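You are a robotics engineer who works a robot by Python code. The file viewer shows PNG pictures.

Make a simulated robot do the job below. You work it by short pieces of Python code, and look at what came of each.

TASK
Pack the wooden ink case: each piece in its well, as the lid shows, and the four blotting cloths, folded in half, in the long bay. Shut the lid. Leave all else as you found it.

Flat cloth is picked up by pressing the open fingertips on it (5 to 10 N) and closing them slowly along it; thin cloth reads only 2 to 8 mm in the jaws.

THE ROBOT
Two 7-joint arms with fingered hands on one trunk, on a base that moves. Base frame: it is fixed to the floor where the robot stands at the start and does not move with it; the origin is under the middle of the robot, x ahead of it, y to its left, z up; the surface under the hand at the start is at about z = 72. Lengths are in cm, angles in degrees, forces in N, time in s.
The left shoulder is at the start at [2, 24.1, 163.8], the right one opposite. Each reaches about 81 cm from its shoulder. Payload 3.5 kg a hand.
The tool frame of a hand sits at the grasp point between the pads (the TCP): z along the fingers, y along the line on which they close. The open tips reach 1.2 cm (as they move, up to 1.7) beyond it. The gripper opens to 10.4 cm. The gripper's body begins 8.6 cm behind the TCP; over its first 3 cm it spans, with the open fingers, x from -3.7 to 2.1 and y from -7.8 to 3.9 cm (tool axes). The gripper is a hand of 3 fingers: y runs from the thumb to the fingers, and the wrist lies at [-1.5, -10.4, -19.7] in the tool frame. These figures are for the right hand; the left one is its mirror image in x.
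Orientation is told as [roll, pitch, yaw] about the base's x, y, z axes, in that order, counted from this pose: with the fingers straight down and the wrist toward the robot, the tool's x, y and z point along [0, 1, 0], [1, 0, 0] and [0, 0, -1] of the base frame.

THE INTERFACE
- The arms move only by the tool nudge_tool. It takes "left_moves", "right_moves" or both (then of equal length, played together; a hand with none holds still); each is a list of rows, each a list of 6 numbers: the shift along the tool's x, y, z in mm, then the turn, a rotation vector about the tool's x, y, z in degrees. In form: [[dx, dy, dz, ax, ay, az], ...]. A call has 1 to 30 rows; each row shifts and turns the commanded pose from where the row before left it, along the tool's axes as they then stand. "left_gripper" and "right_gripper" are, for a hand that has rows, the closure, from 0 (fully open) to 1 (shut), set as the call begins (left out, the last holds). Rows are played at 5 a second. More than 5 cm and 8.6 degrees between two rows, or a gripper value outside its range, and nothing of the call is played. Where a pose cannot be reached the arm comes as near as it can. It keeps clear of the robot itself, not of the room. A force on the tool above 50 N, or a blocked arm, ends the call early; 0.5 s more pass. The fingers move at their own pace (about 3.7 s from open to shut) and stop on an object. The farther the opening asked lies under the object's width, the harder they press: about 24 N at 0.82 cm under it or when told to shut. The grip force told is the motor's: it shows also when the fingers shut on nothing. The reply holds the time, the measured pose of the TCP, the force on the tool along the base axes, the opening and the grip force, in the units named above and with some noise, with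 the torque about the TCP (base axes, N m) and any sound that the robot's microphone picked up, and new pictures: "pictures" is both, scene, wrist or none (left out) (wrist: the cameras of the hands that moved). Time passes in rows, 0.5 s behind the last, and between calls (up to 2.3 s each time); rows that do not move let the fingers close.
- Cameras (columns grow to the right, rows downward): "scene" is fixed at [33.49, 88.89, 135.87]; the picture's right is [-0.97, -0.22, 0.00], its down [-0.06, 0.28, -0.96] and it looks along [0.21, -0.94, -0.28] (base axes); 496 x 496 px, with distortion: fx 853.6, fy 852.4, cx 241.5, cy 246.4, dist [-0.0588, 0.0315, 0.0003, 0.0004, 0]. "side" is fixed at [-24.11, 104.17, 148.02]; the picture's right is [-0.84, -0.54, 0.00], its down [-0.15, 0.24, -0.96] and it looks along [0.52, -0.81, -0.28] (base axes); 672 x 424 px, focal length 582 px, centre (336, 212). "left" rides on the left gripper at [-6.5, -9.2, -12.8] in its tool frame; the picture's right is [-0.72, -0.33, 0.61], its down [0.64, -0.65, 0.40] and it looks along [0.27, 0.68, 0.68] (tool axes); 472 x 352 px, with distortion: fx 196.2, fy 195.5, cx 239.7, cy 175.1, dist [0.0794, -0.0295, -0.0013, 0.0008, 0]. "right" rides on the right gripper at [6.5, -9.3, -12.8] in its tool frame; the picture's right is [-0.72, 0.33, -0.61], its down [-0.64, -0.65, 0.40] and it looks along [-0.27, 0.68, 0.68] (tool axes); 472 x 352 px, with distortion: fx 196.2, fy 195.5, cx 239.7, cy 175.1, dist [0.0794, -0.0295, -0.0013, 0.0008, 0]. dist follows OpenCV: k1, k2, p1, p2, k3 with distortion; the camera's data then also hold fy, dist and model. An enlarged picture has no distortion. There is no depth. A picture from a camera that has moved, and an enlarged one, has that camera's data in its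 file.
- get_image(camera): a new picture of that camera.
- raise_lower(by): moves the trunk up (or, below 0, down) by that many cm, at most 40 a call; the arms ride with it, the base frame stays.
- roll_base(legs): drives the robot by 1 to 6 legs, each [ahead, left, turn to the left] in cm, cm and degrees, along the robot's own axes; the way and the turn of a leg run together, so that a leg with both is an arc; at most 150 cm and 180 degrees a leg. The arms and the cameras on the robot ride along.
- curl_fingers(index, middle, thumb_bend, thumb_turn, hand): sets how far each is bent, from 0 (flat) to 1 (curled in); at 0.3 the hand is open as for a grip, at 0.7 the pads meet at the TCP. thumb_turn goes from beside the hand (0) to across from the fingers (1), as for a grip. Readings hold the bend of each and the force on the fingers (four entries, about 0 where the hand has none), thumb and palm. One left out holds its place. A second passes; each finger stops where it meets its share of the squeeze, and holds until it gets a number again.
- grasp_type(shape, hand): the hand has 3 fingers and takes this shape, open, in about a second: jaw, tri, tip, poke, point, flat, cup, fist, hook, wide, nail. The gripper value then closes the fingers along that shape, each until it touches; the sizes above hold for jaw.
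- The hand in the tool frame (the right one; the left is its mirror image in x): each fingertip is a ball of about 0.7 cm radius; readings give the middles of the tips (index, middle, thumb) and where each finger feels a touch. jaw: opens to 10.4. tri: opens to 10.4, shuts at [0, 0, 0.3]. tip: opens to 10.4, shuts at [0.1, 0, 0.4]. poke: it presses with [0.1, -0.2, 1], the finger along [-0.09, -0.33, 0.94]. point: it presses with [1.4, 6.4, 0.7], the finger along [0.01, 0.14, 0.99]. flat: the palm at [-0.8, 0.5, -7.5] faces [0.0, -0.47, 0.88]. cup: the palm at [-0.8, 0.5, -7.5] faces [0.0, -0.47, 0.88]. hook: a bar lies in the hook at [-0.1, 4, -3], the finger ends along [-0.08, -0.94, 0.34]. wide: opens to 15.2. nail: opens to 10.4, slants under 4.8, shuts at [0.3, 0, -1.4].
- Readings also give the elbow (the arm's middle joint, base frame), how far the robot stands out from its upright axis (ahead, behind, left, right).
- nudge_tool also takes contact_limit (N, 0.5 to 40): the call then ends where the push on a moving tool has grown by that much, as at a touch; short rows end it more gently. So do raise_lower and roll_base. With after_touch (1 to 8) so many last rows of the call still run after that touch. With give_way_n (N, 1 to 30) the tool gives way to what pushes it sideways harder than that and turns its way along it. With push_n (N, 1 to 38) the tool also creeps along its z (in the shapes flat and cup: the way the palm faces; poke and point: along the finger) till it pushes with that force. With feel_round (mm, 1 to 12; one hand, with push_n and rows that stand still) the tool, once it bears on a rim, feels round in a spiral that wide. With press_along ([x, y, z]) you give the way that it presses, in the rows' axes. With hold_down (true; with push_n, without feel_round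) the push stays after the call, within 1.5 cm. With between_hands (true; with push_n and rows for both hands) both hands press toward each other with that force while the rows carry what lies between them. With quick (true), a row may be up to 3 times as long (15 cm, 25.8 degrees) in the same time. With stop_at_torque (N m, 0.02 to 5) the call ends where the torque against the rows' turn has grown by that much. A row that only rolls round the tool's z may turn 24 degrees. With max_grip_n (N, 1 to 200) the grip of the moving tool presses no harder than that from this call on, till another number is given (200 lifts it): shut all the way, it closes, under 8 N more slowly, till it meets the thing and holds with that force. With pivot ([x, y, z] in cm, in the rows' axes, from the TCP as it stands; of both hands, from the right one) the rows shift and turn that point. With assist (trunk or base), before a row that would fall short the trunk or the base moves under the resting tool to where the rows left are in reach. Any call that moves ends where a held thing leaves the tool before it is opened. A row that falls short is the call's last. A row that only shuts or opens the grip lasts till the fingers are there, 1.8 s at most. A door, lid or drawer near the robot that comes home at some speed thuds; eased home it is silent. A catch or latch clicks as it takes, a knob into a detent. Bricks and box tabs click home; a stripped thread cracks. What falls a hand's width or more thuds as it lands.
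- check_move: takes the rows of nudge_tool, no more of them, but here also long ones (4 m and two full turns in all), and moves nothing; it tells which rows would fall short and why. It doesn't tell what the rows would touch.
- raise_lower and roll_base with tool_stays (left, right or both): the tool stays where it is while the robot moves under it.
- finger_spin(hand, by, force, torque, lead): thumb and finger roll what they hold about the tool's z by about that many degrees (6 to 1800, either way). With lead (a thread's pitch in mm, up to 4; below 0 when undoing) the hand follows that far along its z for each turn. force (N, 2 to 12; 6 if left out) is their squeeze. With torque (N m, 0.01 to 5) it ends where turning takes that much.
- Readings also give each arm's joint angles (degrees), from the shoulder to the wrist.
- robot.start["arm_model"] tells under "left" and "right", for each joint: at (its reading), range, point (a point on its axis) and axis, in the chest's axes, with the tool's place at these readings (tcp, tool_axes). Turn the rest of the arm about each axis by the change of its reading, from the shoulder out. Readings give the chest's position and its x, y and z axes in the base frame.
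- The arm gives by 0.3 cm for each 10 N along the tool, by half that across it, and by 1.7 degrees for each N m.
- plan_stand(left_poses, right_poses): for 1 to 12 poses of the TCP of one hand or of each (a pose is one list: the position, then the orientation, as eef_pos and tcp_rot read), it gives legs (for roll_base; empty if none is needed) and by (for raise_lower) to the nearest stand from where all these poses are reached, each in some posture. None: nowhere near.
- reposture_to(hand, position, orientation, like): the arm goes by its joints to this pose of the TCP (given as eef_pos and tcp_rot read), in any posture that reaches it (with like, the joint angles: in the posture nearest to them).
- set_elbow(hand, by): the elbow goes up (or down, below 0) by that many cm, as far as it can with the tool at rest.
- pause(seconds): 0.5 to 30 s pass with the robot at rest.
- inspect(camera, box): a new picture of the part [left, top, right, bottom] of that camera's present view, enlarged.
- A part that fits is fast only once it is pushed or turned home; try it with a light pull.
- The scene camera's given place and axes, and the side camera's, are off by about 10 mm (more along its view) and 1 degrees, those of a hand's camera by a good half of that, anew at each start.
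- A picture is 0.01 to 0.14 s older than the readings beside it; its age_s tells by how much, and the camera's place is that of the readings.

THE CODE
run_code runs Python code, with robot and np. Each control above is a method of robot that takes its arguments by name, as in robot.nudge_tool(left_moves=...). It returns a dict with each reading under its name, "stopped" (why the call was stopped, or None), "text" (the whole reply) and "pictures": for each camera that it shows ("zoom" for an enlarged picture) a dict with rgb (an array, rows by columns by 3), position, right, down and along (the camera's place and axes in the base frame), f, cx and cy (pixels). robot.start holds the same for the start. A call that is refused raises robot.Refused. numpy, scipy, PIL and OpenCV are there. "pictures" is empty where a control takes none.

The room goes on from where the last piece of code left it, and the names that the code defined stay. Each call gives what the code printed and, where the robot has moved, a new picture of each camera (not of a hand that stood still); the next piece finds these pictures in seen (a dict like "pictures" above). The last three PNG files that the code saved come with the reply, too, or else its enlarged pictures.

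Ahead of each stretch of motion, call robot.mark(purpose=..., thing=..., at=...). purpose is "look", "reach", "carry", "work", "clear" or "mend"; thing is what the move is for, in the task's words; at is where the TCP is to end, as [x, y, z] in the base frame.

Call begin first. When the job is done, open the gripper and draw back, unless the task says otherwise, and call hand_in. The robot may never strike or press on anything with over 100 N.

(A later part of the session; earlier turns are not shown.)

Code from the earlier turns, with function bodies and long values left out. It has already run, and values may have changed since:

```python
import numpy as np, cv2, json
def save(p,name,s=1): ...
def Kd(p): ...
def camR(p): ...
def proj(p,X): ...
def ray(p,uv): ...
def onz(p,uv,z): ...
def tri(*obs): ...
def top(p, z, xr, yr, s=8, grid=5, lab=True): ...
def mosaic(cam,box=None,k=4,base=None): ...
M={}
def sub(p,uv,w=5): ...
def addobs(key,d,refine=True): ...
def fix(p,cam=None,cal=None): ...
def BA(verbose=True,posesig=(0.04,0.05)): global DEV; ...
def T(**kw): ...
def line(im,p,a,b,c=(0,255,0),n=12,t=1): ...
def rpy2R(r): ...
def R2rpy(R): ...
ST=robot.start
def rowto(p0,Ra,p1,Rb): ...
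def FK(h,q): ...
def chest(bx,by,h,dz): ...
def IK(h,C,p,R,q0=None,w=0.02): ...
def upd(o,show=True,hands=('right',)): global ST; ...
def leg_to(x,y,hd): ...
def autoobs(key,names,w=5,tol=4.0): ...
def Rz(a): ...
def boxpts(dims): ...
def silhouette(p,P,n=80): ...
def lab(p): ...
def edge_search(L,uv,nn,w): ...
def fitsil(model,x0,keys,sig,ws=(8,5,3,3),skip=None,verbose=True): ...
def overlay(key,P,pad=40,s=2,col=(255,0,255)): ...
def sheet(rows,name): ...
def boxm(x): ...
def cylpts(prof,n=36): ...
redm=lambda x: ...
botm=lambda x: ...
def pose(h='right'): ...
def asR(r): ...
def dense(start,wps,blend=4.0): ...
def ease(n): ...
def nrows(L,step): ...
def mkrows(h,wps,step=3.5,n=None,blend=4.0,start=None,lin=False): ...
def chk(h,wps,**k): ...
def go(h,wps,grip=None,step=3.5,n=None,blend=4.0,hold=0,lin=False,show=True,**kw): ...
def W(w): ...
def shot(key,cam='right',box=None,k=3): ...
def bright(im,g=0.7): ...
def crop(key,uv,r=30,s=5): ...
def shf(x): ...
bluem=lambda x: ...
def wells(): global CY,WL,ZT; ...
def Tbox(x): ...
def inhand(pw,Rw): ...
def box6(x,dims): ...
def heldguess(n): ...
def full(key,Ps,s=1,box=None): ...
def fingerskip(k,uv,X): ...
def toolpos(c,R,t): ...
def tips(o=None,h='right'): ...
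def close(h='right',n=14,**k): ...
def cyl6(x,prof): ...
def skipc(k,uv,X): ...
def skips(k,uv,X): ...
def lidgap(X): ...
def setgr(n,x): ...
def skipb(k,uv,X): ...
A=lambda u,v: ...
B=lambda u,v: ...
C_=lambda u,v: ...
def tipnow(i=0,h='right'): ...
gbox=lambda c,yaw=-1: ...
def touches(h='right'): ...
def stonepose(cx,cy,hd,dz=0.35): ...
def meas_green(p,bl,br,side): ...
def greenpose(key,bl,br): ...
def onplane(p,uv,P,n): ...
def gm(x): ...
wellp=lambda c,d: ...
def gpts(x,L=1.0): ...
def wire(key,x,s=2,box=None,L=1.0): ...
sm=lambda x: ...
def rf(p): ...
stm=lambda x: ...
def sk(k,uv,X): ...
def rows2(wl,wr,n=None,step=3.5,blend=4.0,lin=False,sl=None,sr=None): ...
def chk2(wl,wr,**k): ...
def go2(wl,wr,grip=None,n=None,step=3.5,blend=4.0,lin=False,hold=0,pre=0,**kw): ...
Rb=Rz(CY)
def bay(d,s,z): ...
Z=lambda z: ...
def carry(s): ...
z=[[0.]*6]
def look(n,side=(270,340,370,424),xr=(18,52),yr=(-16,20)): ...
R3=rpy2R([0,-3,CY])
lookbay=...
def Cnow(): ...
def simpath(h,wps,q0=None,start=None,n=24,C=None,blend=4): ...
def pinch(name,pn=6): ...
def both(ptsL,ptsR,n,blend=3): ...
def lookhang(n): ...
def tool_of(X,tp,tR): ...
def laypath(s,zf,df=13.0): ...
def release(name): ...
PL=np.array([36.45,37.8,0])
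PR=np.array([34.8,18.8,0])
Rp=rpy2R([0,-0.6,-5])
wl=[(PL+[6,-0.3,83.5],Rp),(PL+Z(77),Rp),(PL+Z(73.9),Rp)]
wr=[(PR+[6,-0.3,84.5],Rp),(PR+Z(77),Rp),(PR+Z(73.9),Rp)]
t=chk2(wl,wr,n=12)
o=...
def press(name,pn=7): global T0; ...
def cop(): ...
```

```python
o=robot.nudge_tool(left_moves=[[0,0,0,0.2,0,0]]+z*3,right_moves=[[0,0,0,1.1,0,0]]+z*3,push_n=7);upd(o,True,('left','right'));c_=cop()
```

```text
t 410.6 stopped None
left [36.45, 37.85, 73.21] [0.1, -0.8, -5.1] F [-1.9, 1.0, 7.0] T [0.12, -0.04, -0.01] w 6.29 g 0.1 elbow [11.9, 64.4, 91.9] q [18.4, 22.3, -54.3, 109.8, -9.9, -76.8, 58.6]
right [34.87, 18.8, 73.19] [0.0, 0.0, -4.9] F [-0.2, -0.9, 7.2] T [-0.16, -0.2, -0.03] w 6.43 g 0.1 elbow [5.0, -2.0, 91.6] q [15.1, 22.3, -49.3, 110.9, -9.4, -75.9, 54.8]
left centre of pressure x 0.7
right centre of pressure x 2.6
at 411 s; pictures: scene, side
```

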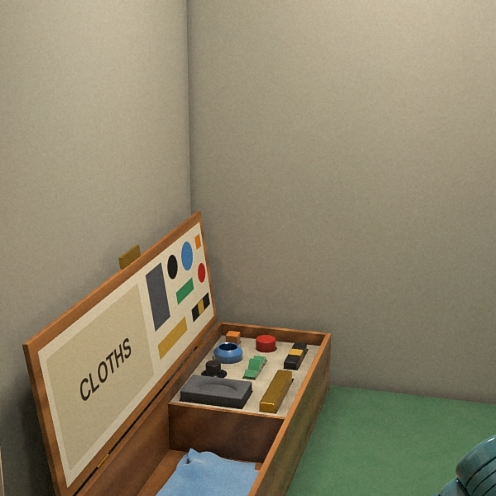

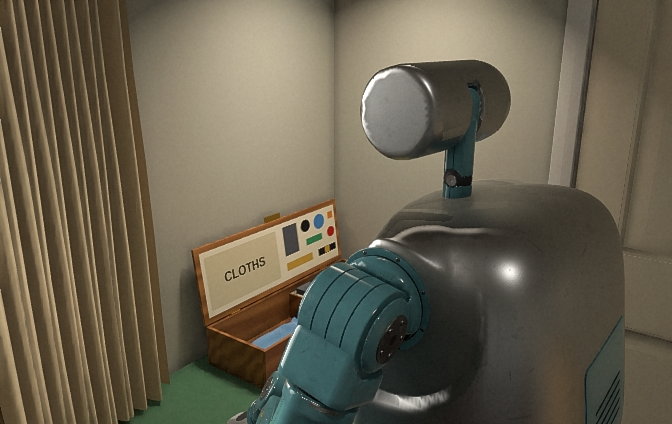

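```python
o=robot.nudge_tool(left_moves=[[0,0,0,-0.1,0,0]]+z*14,right_moves=[[0,0,0,-0.45,0,0]]+z*14,left_gripper=1.0,right_gripper=1.0,push_n=7,max_grip_n=11);upd(o,True,('left','right'));tips(o,'left');tips(o,'right')
def look2(n,xr,yr):
    shot('right%d'%n,'right',None,2);shot('left%d'%n,'left',None,2);shot('rz%d'%n,'right',[185,160,285,260],5);shot('lz%d'%n,'left',[195,165,295,265],5)
    sheet([[bright(M['lz%d'%n]['rgb']),bright(M['rz%d'%n]['rgb'])]],'a.png')
    sheet([[bright(M['left%d'%n]['rgb']),bright(M['right%d'%n]['rgb'])]],'b.png')
    sheet([[bright(top(fix(M[k%n]),72.2,xr,yr,s=16)) for k in ('left%d','right%d')]],'c.png')
look2(65,(19,53),(11,47))
```

```text
t 413.4 stopped stopped in row 12 (left hand): the held thing left the tool; the commanded pose is now the measured one
left [36.23, 37.79, 73.15] [0.0, 0.0, -5.2] F [-0.2, 0.1, -0.2] T [-0.03, -0.03, 0.01] w 2.45 g 11.3 elbow [11.9, 64.4, 91.8] q [18.3, 22.2, -54.2, 110.1, -9.3, -77.2, 58.3]
right [34.82, 18.88, 73.14] [0.0, -0.1, -5.0] F [-0.2, 0.3, 0.1] T [-0.05, -0.07, -0.03] w 2.35 g 11.1 elbow [5.0, -1.9, 91.5] q [14.9, 22.2, -49.3, 111.0, -9.8, -76.0, 54.9]
[[-0.61, 1.15, 0.07], [1.05, 1.53, 0.19], [-0.12, -1.29, -0.01]] [0.0, 0.0, 0.0, 0.0, 0.0, 0.0] None [0.7, 0.65, 0.61, 1.0]
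[[0.56, 0.6, 0.05], [-1.12, 2.07, 0.19], [0.09, -1.0, -0.02]] [0.1, 0.0, 0.0, 0.0, 0.0, 0.0] None [0.71, 0.6, 0.63, 1.0]
at 414 s; pictures: scene, right, left, side, a.png, b.png, c.png
```

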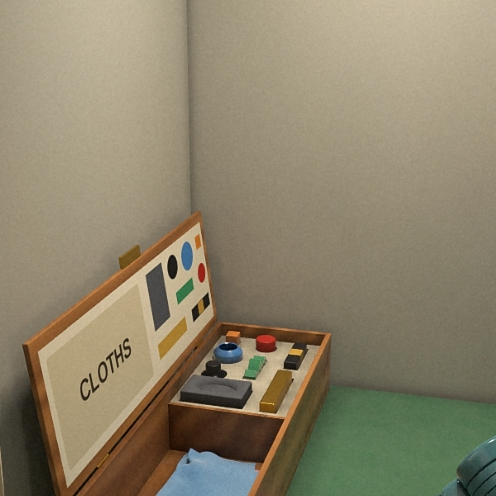

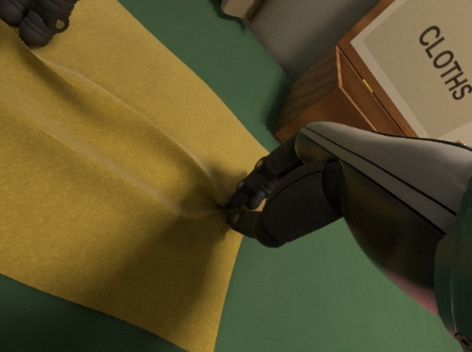

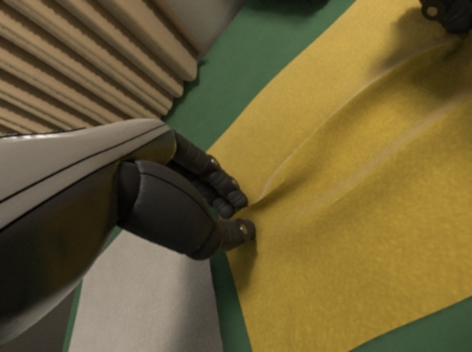

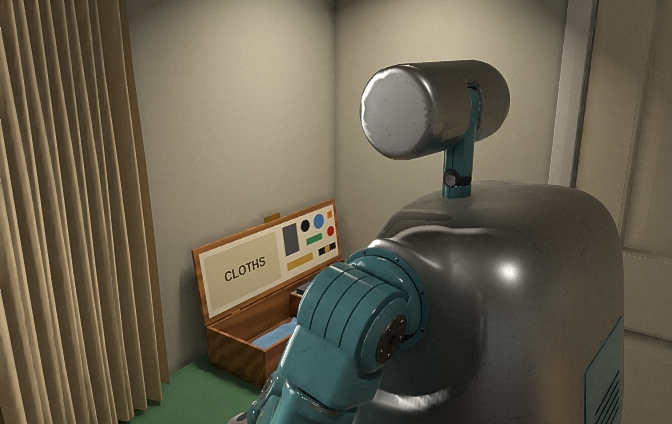

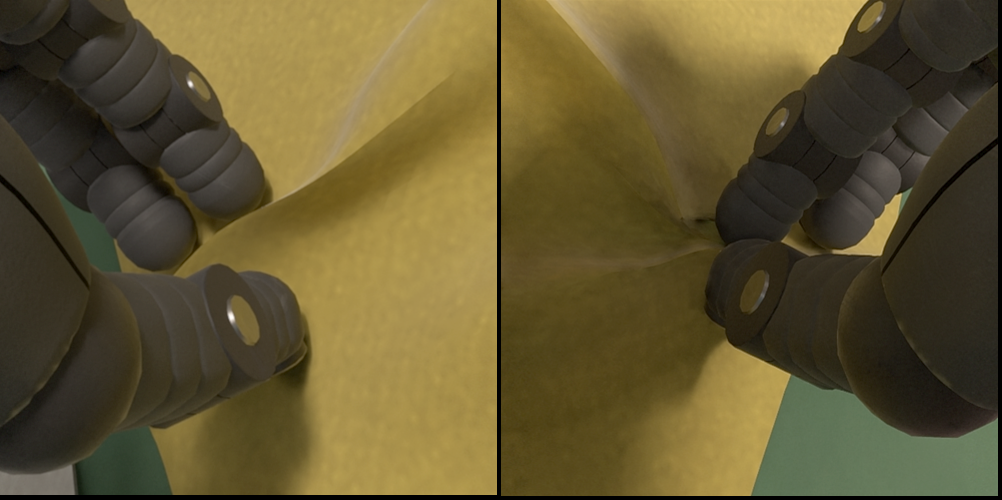

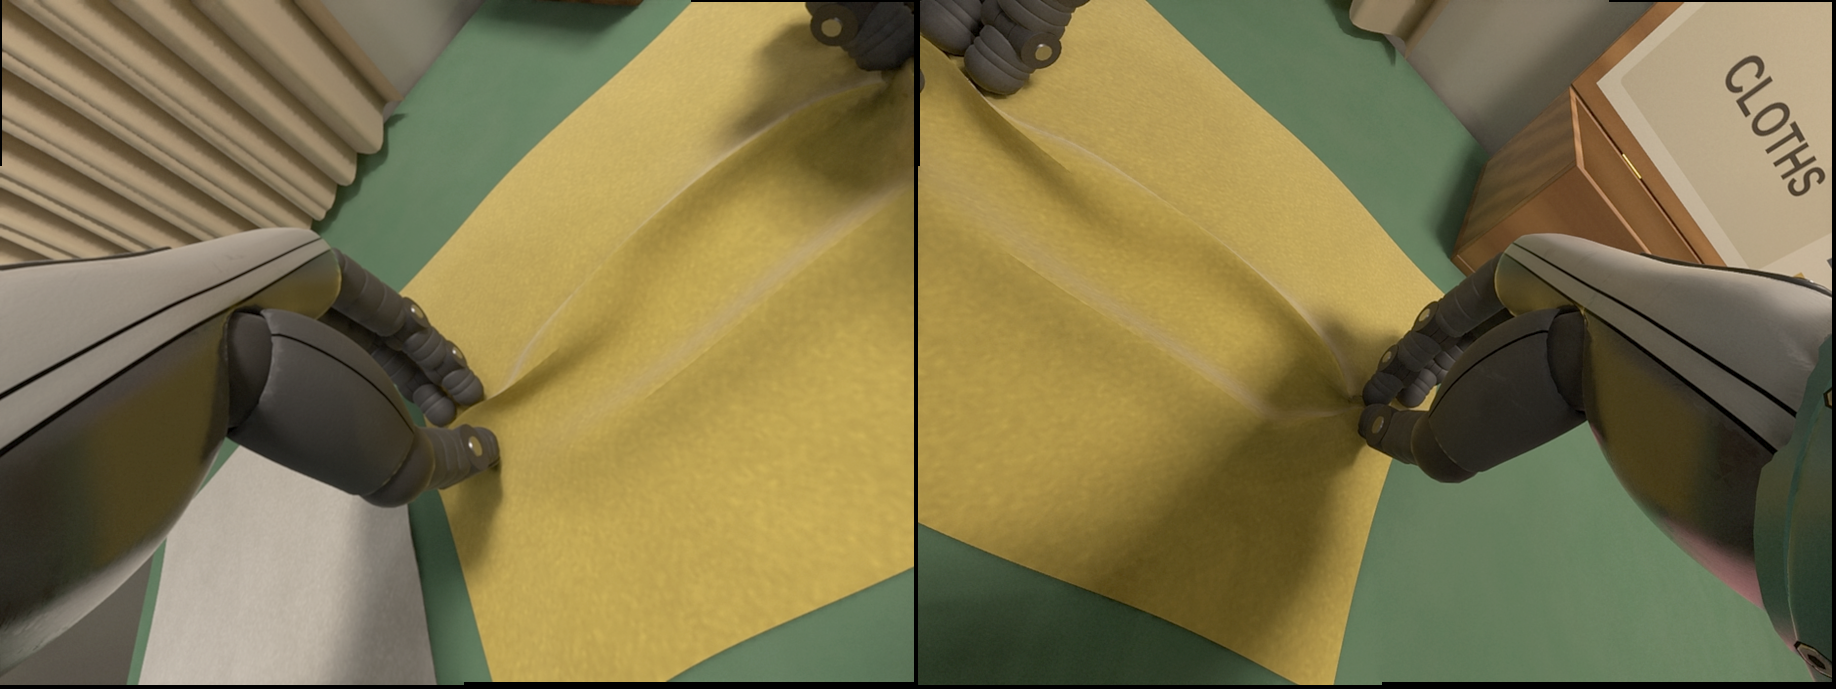

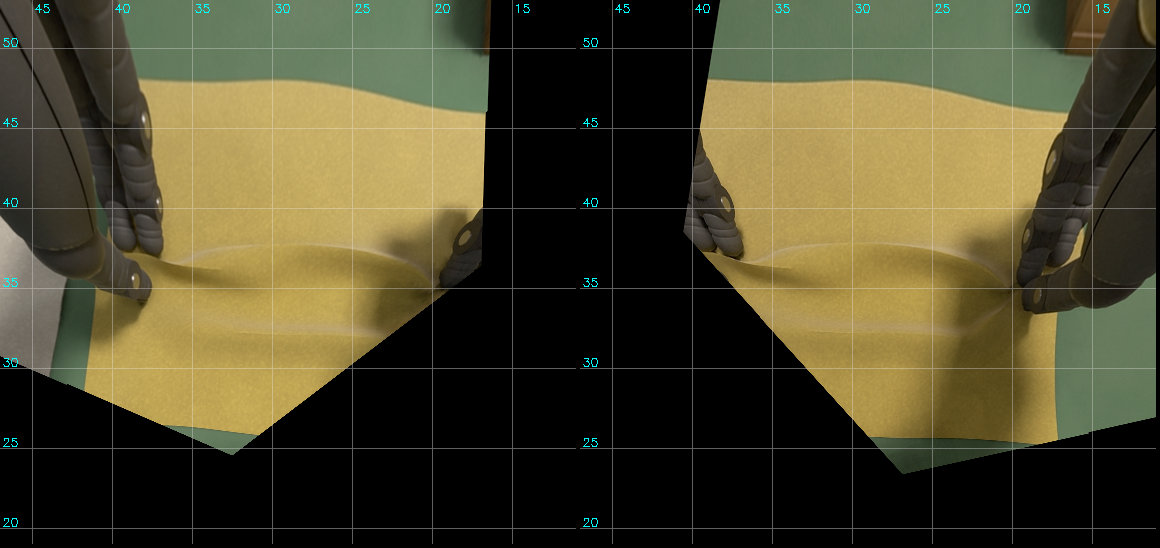

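```python
o=robot.nudge_tool(left_moves=z*4,right_moves=z*4,left_gripper=1.0,right_gripper=1.0,max_grip_n=10);upd(o,True,('left','right'));tips(o,'left');tips(o,'right')
look2(66,(19,53),(11,47))
```

```text
t 415.2 stopped None
left [36.32, 37.8, 73.32] [-0.1, -0.3, -5.2] F [0.1, 0.2, 4.3] T [-0.05, 0.0, 0.03] w 0.0 g 9.8 elbow [11.9, 64.4, 91.9] q [18.4, 22.2, -54.1, 110.2, -9.3, -77.3, 58.3]
right [34.83, 18.9, 73.16] [0.0, -0.1, -5.0] F [0.5, 0.9, 2.0] T [-0.03, -0.04, -0.01] w 0.88 g 9.7 elbow [5.0, -1.9, 91.5] q [14.9, 22.1, -49.3, 111.0, -9.8, -75.9, 54.9]
[[-0.71, 0.31, 0.45], [1.03, 0.46, 0.41], [0.02, -1.05, 0.4]] [0.0, 0.0, 0.0, 0.0, 0.0, 0.0] None [0.68, 0.71, 0.7, 1.0]
[[0.43, 0.2, 0.28], [-1.09, 1.21, 0.14], [-0.17, -0.59, 0.12]] [0.0, 0.0, 0.0, 0.0, 0.0, 0.0] None [0.72, 0.67, 0.67, 1.0]
at 415 s; pictures: scene, right, left, side, a.png, b.png, c.png
```

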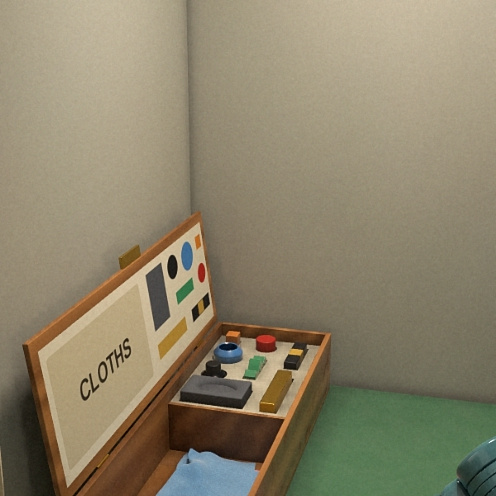

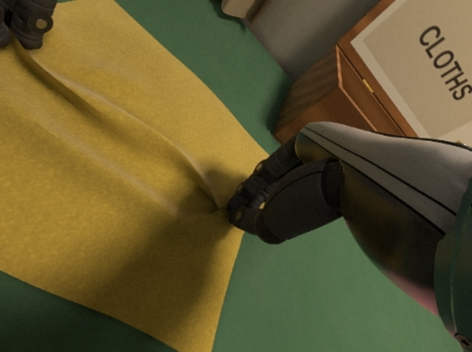

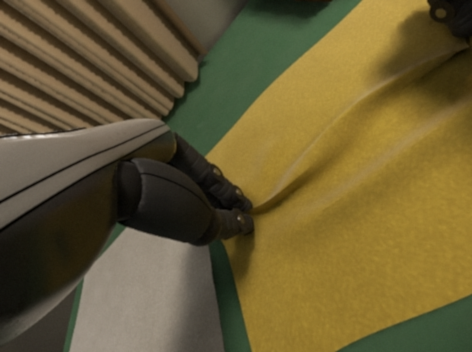

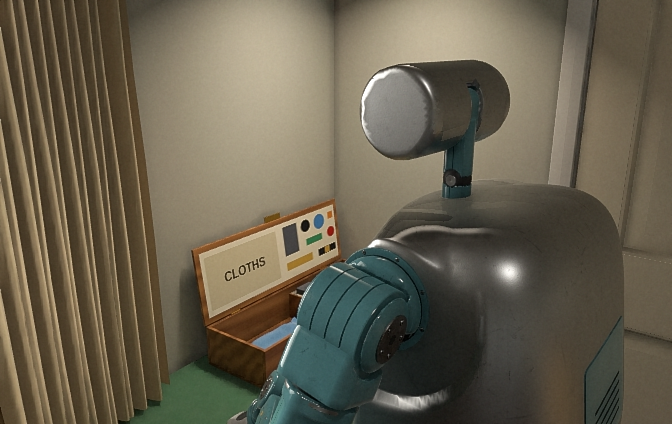

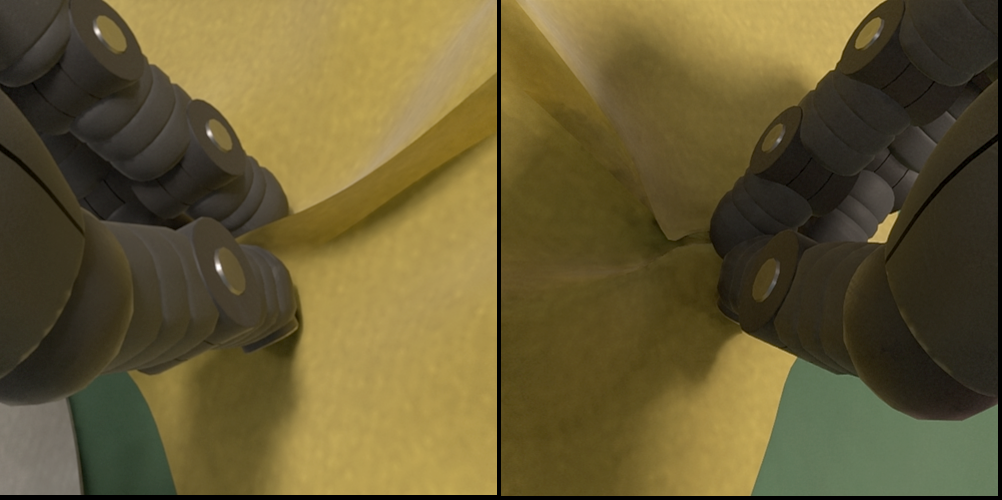

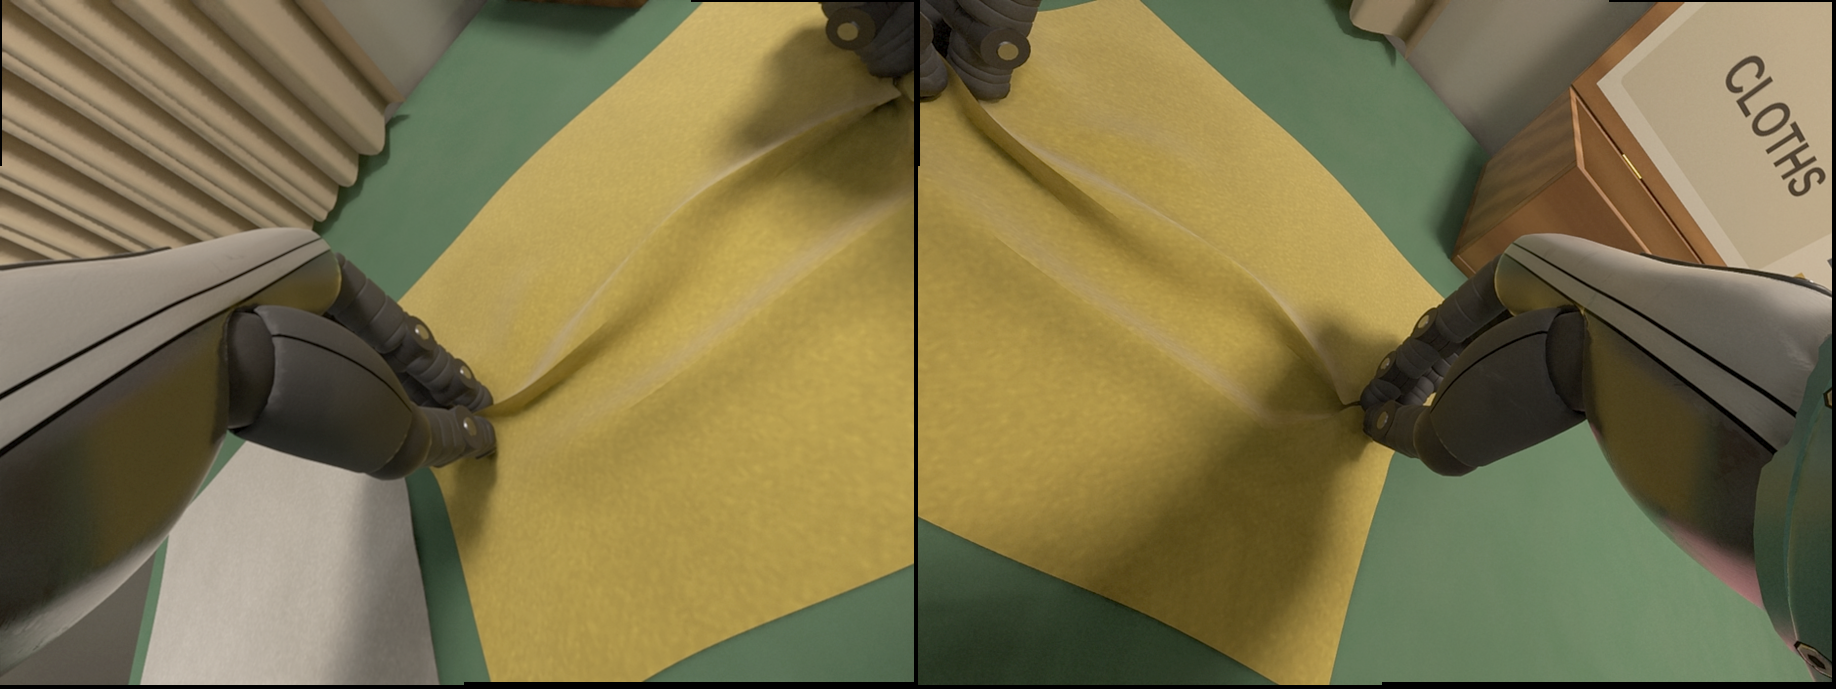

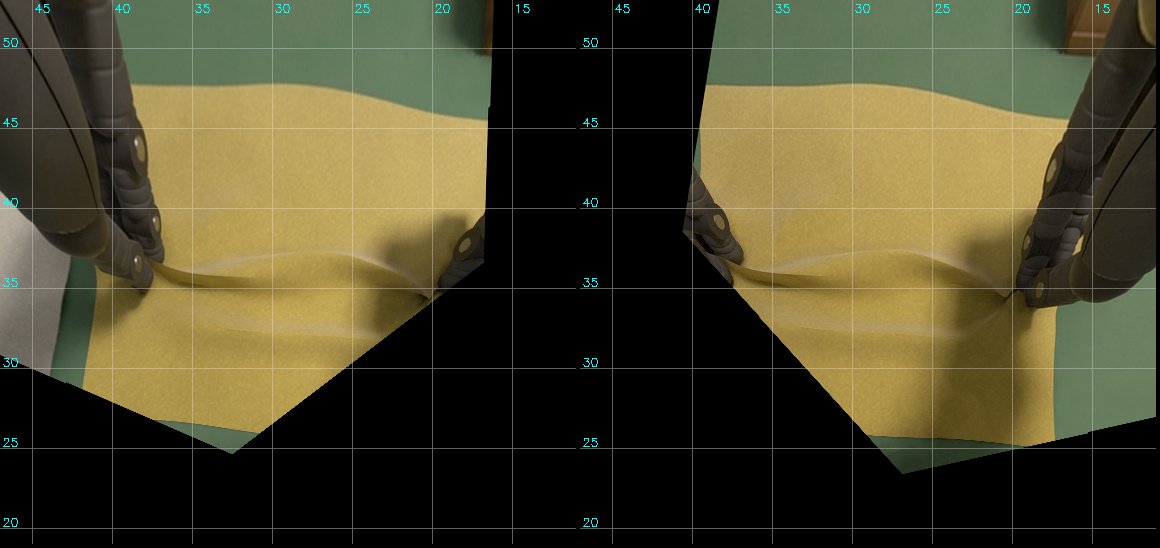

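```python
pl,Rl=pose('left');pr,Rr=pose('right')
robot.mark(purpose='carry',thing='yellow blotting cloth',at=[float(pr[0]),float(pr[1]),76.3])
o=go2([(pl+Z(3.2),Rl)],[(pr+Z(3.2),Rr)],n=5);tips(o,'left');tips(o,'right')
look2(67,(19,53),(11,47))
```

```text
t 416.3 stopped stopped in row 4 (right hand): the held thing left the tool; the commanded pose is now the measured one
left [36.21, 37.77, 75.75] [0.0, -0.1, -5.2] F [-0.4, -0.1, -0.3] T [-0.02, -0.05, 0.04] w 0.0 g 9.8 elbow [12.3, 64.5, 91.99] q [19.1, 22.3, -53.1, 114.6, -7.9, -81.9, 56.6]
right [34.84, 18.86, 75.67] [0.0, -0.1, -5.0] F [-0.1, 0.3, -0.4] T [-0.06, -0.04, -0.03] w 0.17 g 0.1 elbow [5.4, -2.0, 91.7] q [15.8, 22.2, -48.3, 115.5, -8.3, -80.6, 53.2]
[[-0.71, 0.31, 0.45], [1.03, 0.46, 0.41], [0.02, -1.05, 0.4]] [0.0, 0.0, 0.1, 0.0, 0.0, 0.0] None [0.68, 0.71, 0.7, 1.0]
[[0.71, 0.21, 0.26], [-1.15, 1.1, 0.39], [-0.12, -0.75, 0.33]] [0.0, 0.0, 0.0, 0.0, 0.2, 0.0] None [0.71, 0.68, 0.69, 1.0]
at 416 s; pictures: scene, right, left, side, a.png, b.png, c.png
```

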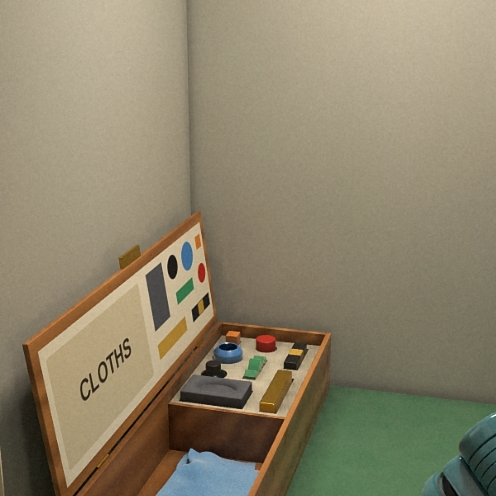

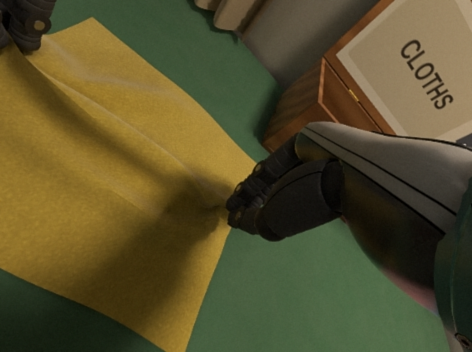

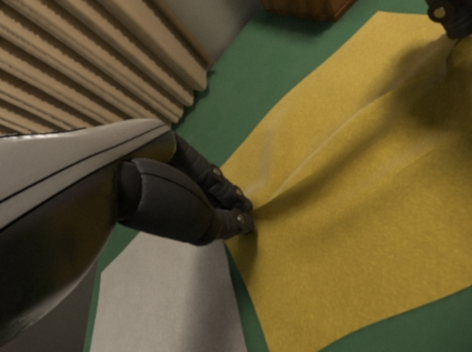

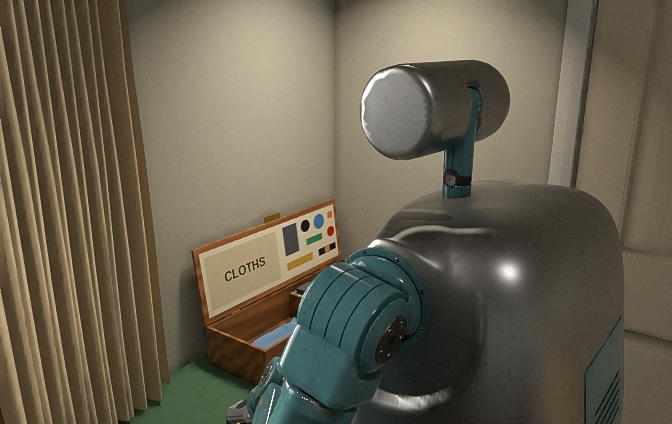

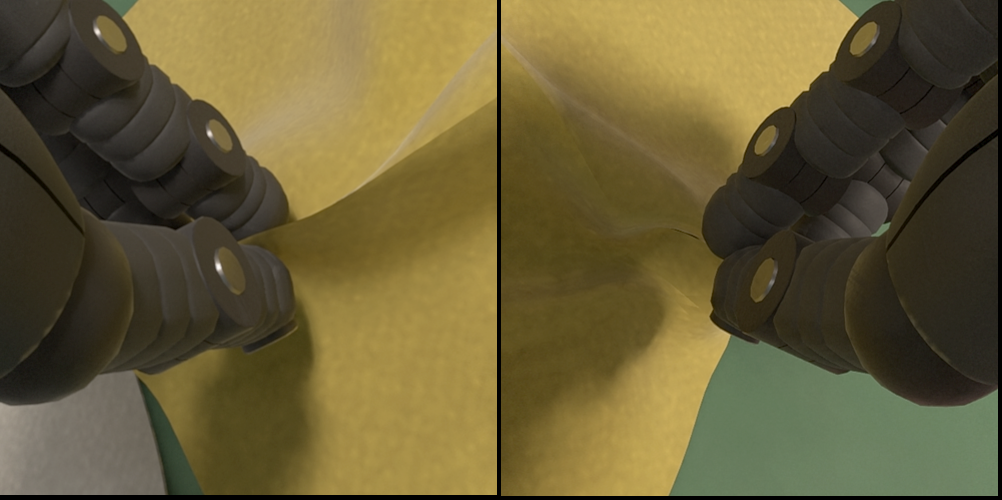

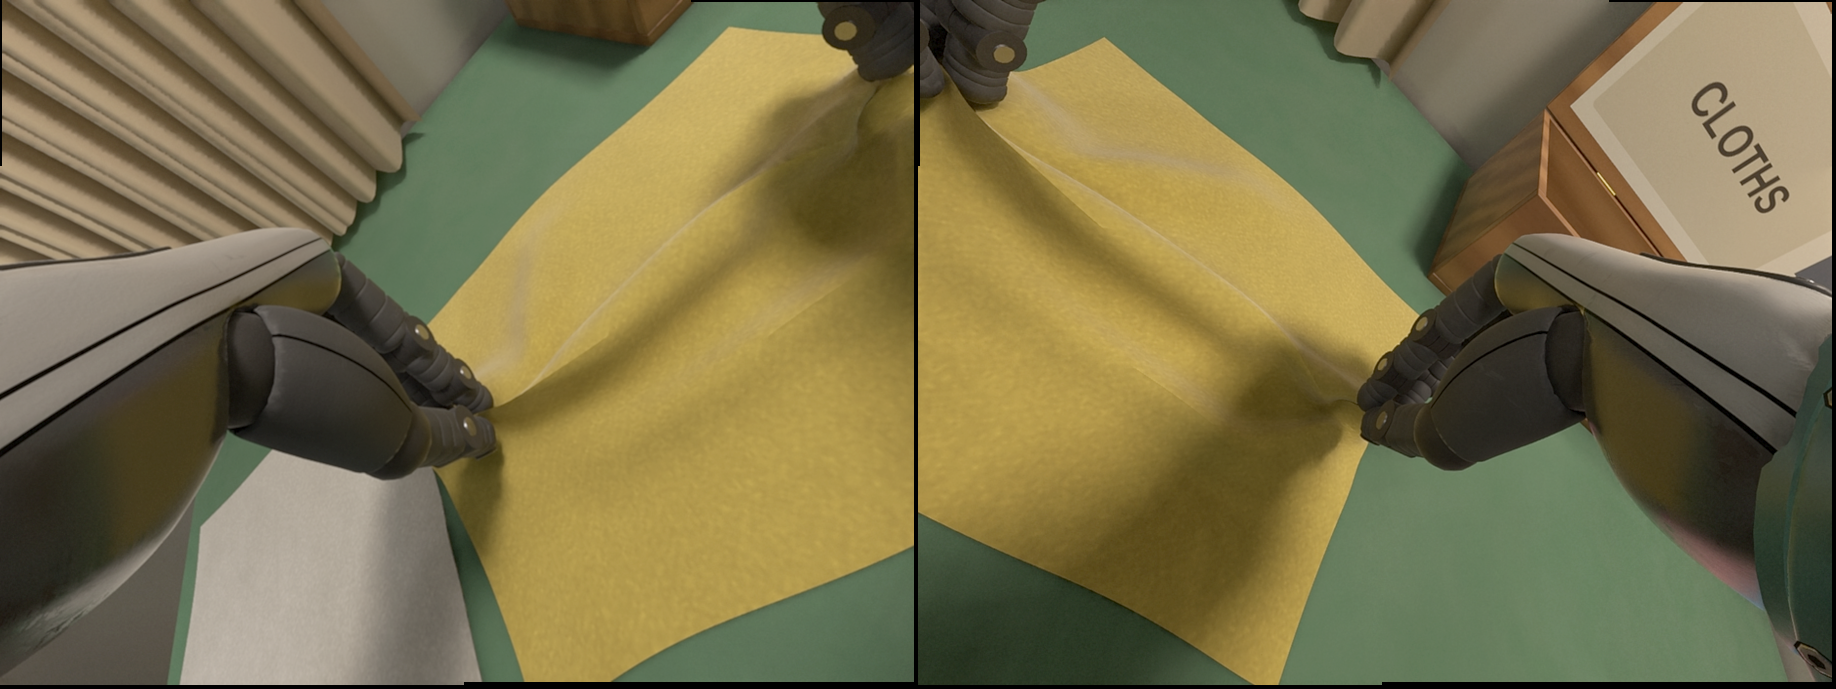

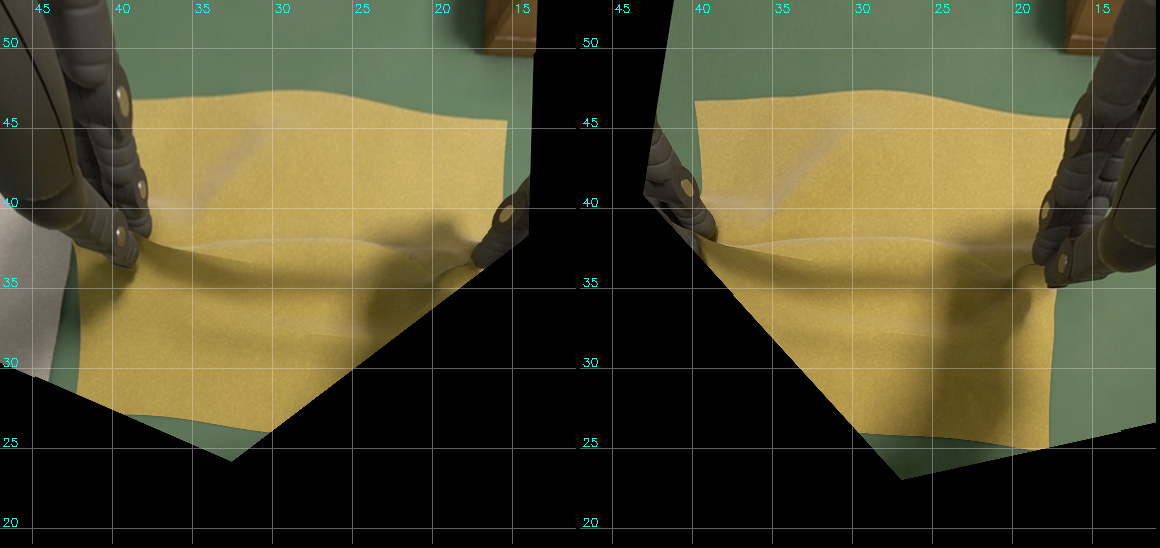

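```python
robot.mark(purpose='mend',thing='yellow blotting cloth',at=[35.3,18.9,73.3])
R4=rpy2R([0,-0.2,-5]);pr,Rr=pose('right')
rows=z*5+mkrows('right',[(np.array([35.3,18.9,73.8]),R4)],n=4)
o=robot.nudge_tool(right_moves=rows,right_gripper=W(4.4));upd(o,True,('left','right'));tips()
shot('r68z','right',[175,150,295,270],5);shot('l68z','left',[385,0,472,80],6)
sheet([[bright(M['r68z']['rgb']),bright(M['l68z']['rgb'])]],'a.png')
```

```text
t 419.4 stopped None
left [36.21, 37.76, 75.75] [0.0, -0.1, -5.2] F [-0.8, 0.3, -0.4] T [-0.07, -0.12, 0.03] w 0.0 g 10.2 elbow [12.3, 64.4, 92.0] q [19.1, 22.2, -53.1, 114.6, -8.0, -82.0, 56.6]
right [35.33, 18.9, 73.82] [0.0, -0.1, -5.0] F [-0.4, 0.1, -0.1] T [-0.03, -0.07, -0.02] w 4.25 g 0.0 elbow [5.3, -1.7, 91.5] q [15.5, 21.6, -48.6, 111.4, -9.1, -77.0, 53.8]
[[0.57, 2.89, 0.45], [-1.09, 2.89, 0.34], [0.0, -3.02, 0.27]] [0.1, 0.1, 0.1, 0.1, 0.1, 0.0] None [0.53, 0.53, 0.54, 1.0]
at 419 s; pictures: scene, right, side, a.png
```

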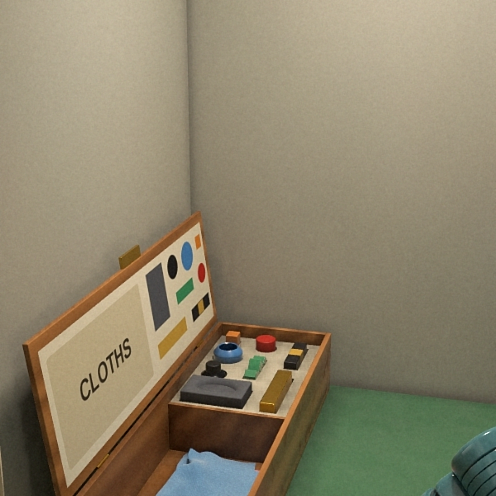

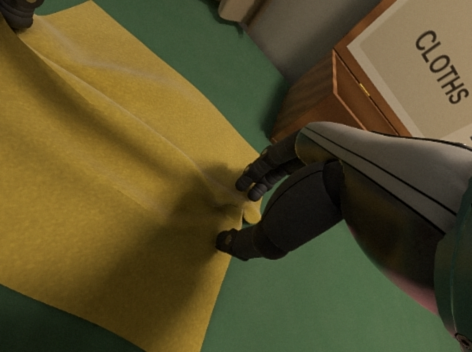

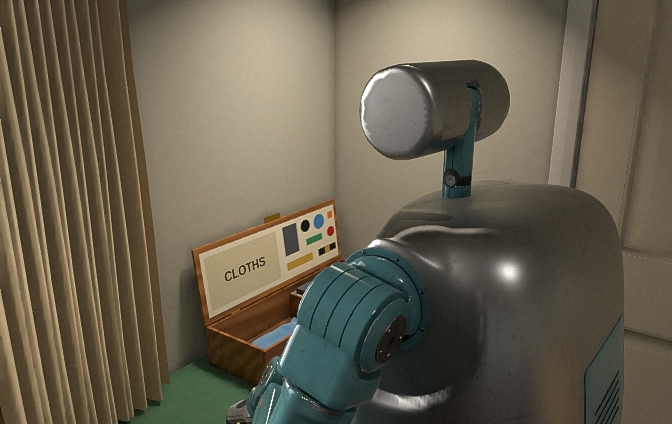

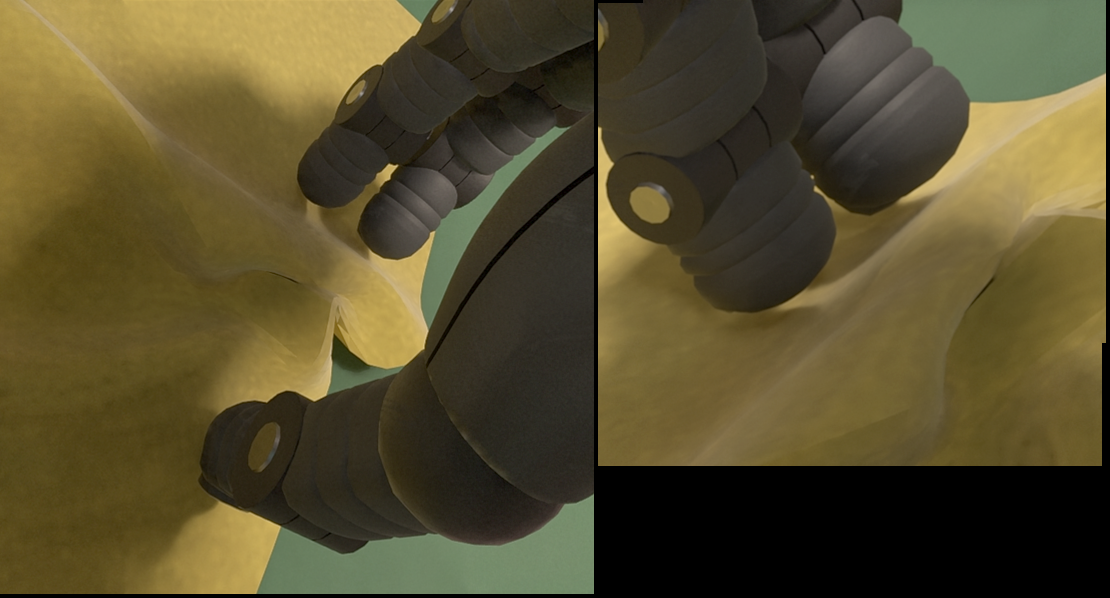

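```python
print(T(r68z=(340,298),l68z=(432,212)),T(r68z=(285,277),l68z=(385,290)),T(r68z=(215,278),l68z=(345,400)))
p_=fix(M['r68z']);print([onz(p_,uv,zz).round(1) for uv,zz in (((430,340),73.8),((330,385),72.5),((280,530),72.2),((420,290),72.3))])
```

```text
(array([36.16, 18.08, 73.1 ]), array([0.02, 0.02])) (array([35.48, 19.61, 73.62]), array([0.01, 0.01])) (array([35.02, 20.63, 73.11]), array([0.03, 0.03]))
[array([36.1, 16.3, 73.8]), array([34.8, 17.4, 72.5]), array([32.1, 17.4, 72.2]), array([38.2, 15.7, 72.3])]
at 419 s; pictures: none, as the robot has not moved
```

```python
pr,Rr=pose('right')
rows=mkrows('right',[(np.array([35.55,19.7,73.75]),Rr),(np.array([35.55,19.7,73.4]),Rr)],n=2,lin=True,blend=0.05)
t=robot.check_move(right_moves=rows)['text'];print(t)
if 'every row' in t:
    o=robot.nudge_tool(right_moves=rows);upd(o)
    o=robot.nudge_tool(right_moves=z*4,push_n=5);upd(o);tips()
    o=robot.nudge_tool(right_moves=z*2,right_gripper=1.0,push_n=5,max_grip_n=10);upd(o,True,('left','right'));tips()
    look2(69,(19,53),(11,47))
```

```text
every row is in reach
right fingertips at the last pose, as now bent (base frame): [[38.5, 20.0, 73.0], [38.3, 18.4, 73.0], [32.5, 20.0, 73.1]]
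t 420.3 stopped None
right [35.52, 19.74, 73.4] [0.0, -0.1, -5.0] F [0.0, 0.3, -0.3] T [-0.06, -0.04, -0.02] w 4.25 g 0.0 elbow [5.5, -0.9, 91.3] q [15.9, 20.1, -49.2, 109.7, -10.0, -76.7, 54.0]
t 421.3 stopped None
right [35.55, 19.73, 73.22] [0.1, 0.0, -5.0] F [-0.7, -0.2, 5.9] T [-0.03, 0.14, -0.02] w 4.39 g 0.1 elbow [5.5, -0.9, 91.3] q [15.8, 20.0, -49.1, 109.3, -10.0, -76.2, 54.1]
[[0.57, 2.89, 0.45], [-1.09, 2.89, 0.34], [0.0, -3.02, 0.27]] [0.0, 0.0, 0.0, 0.0, 0.1, 0.1] None [0.54, 0.53, 0.53, 1.0]
t 424.3 stopped None
left [36.21, 37.76, 75.75] [0.0, -0.1, -5.2] F [-0.6, 0.3, -0.5] T [-0.08, -0.11, 0.01] w 0.0 g 9.6 elbow [12.3, 64.4, 92.0] q [19.1, 22.2, -53.1, 114.6, -8.0, -82.0, 56.6]
right [35.54, 19.71, 73.13] [0.0, -0.1, -5.0] F [0.7, 0.2, 3.2] T [-0.01, 0.0, 0.02] w 0.41 g 10.6 elbow [5.5, -0.9, 91.3] q [15.7, 20.1, -49.1, 109.2, -10.1, -76.0, 54.1]
[[0.6, 0.01, 0.15], [-1.1, -0.06, 0.31], [0.07, -1.61, 0.16]] [0.1, 0.0, 0.0, 0.1, 0.0, 0.0] None [0.72, 0.72, 0.62, 1.0]
at 424 s; pictures: scene, right, side, a.png, b.png, c.png
```

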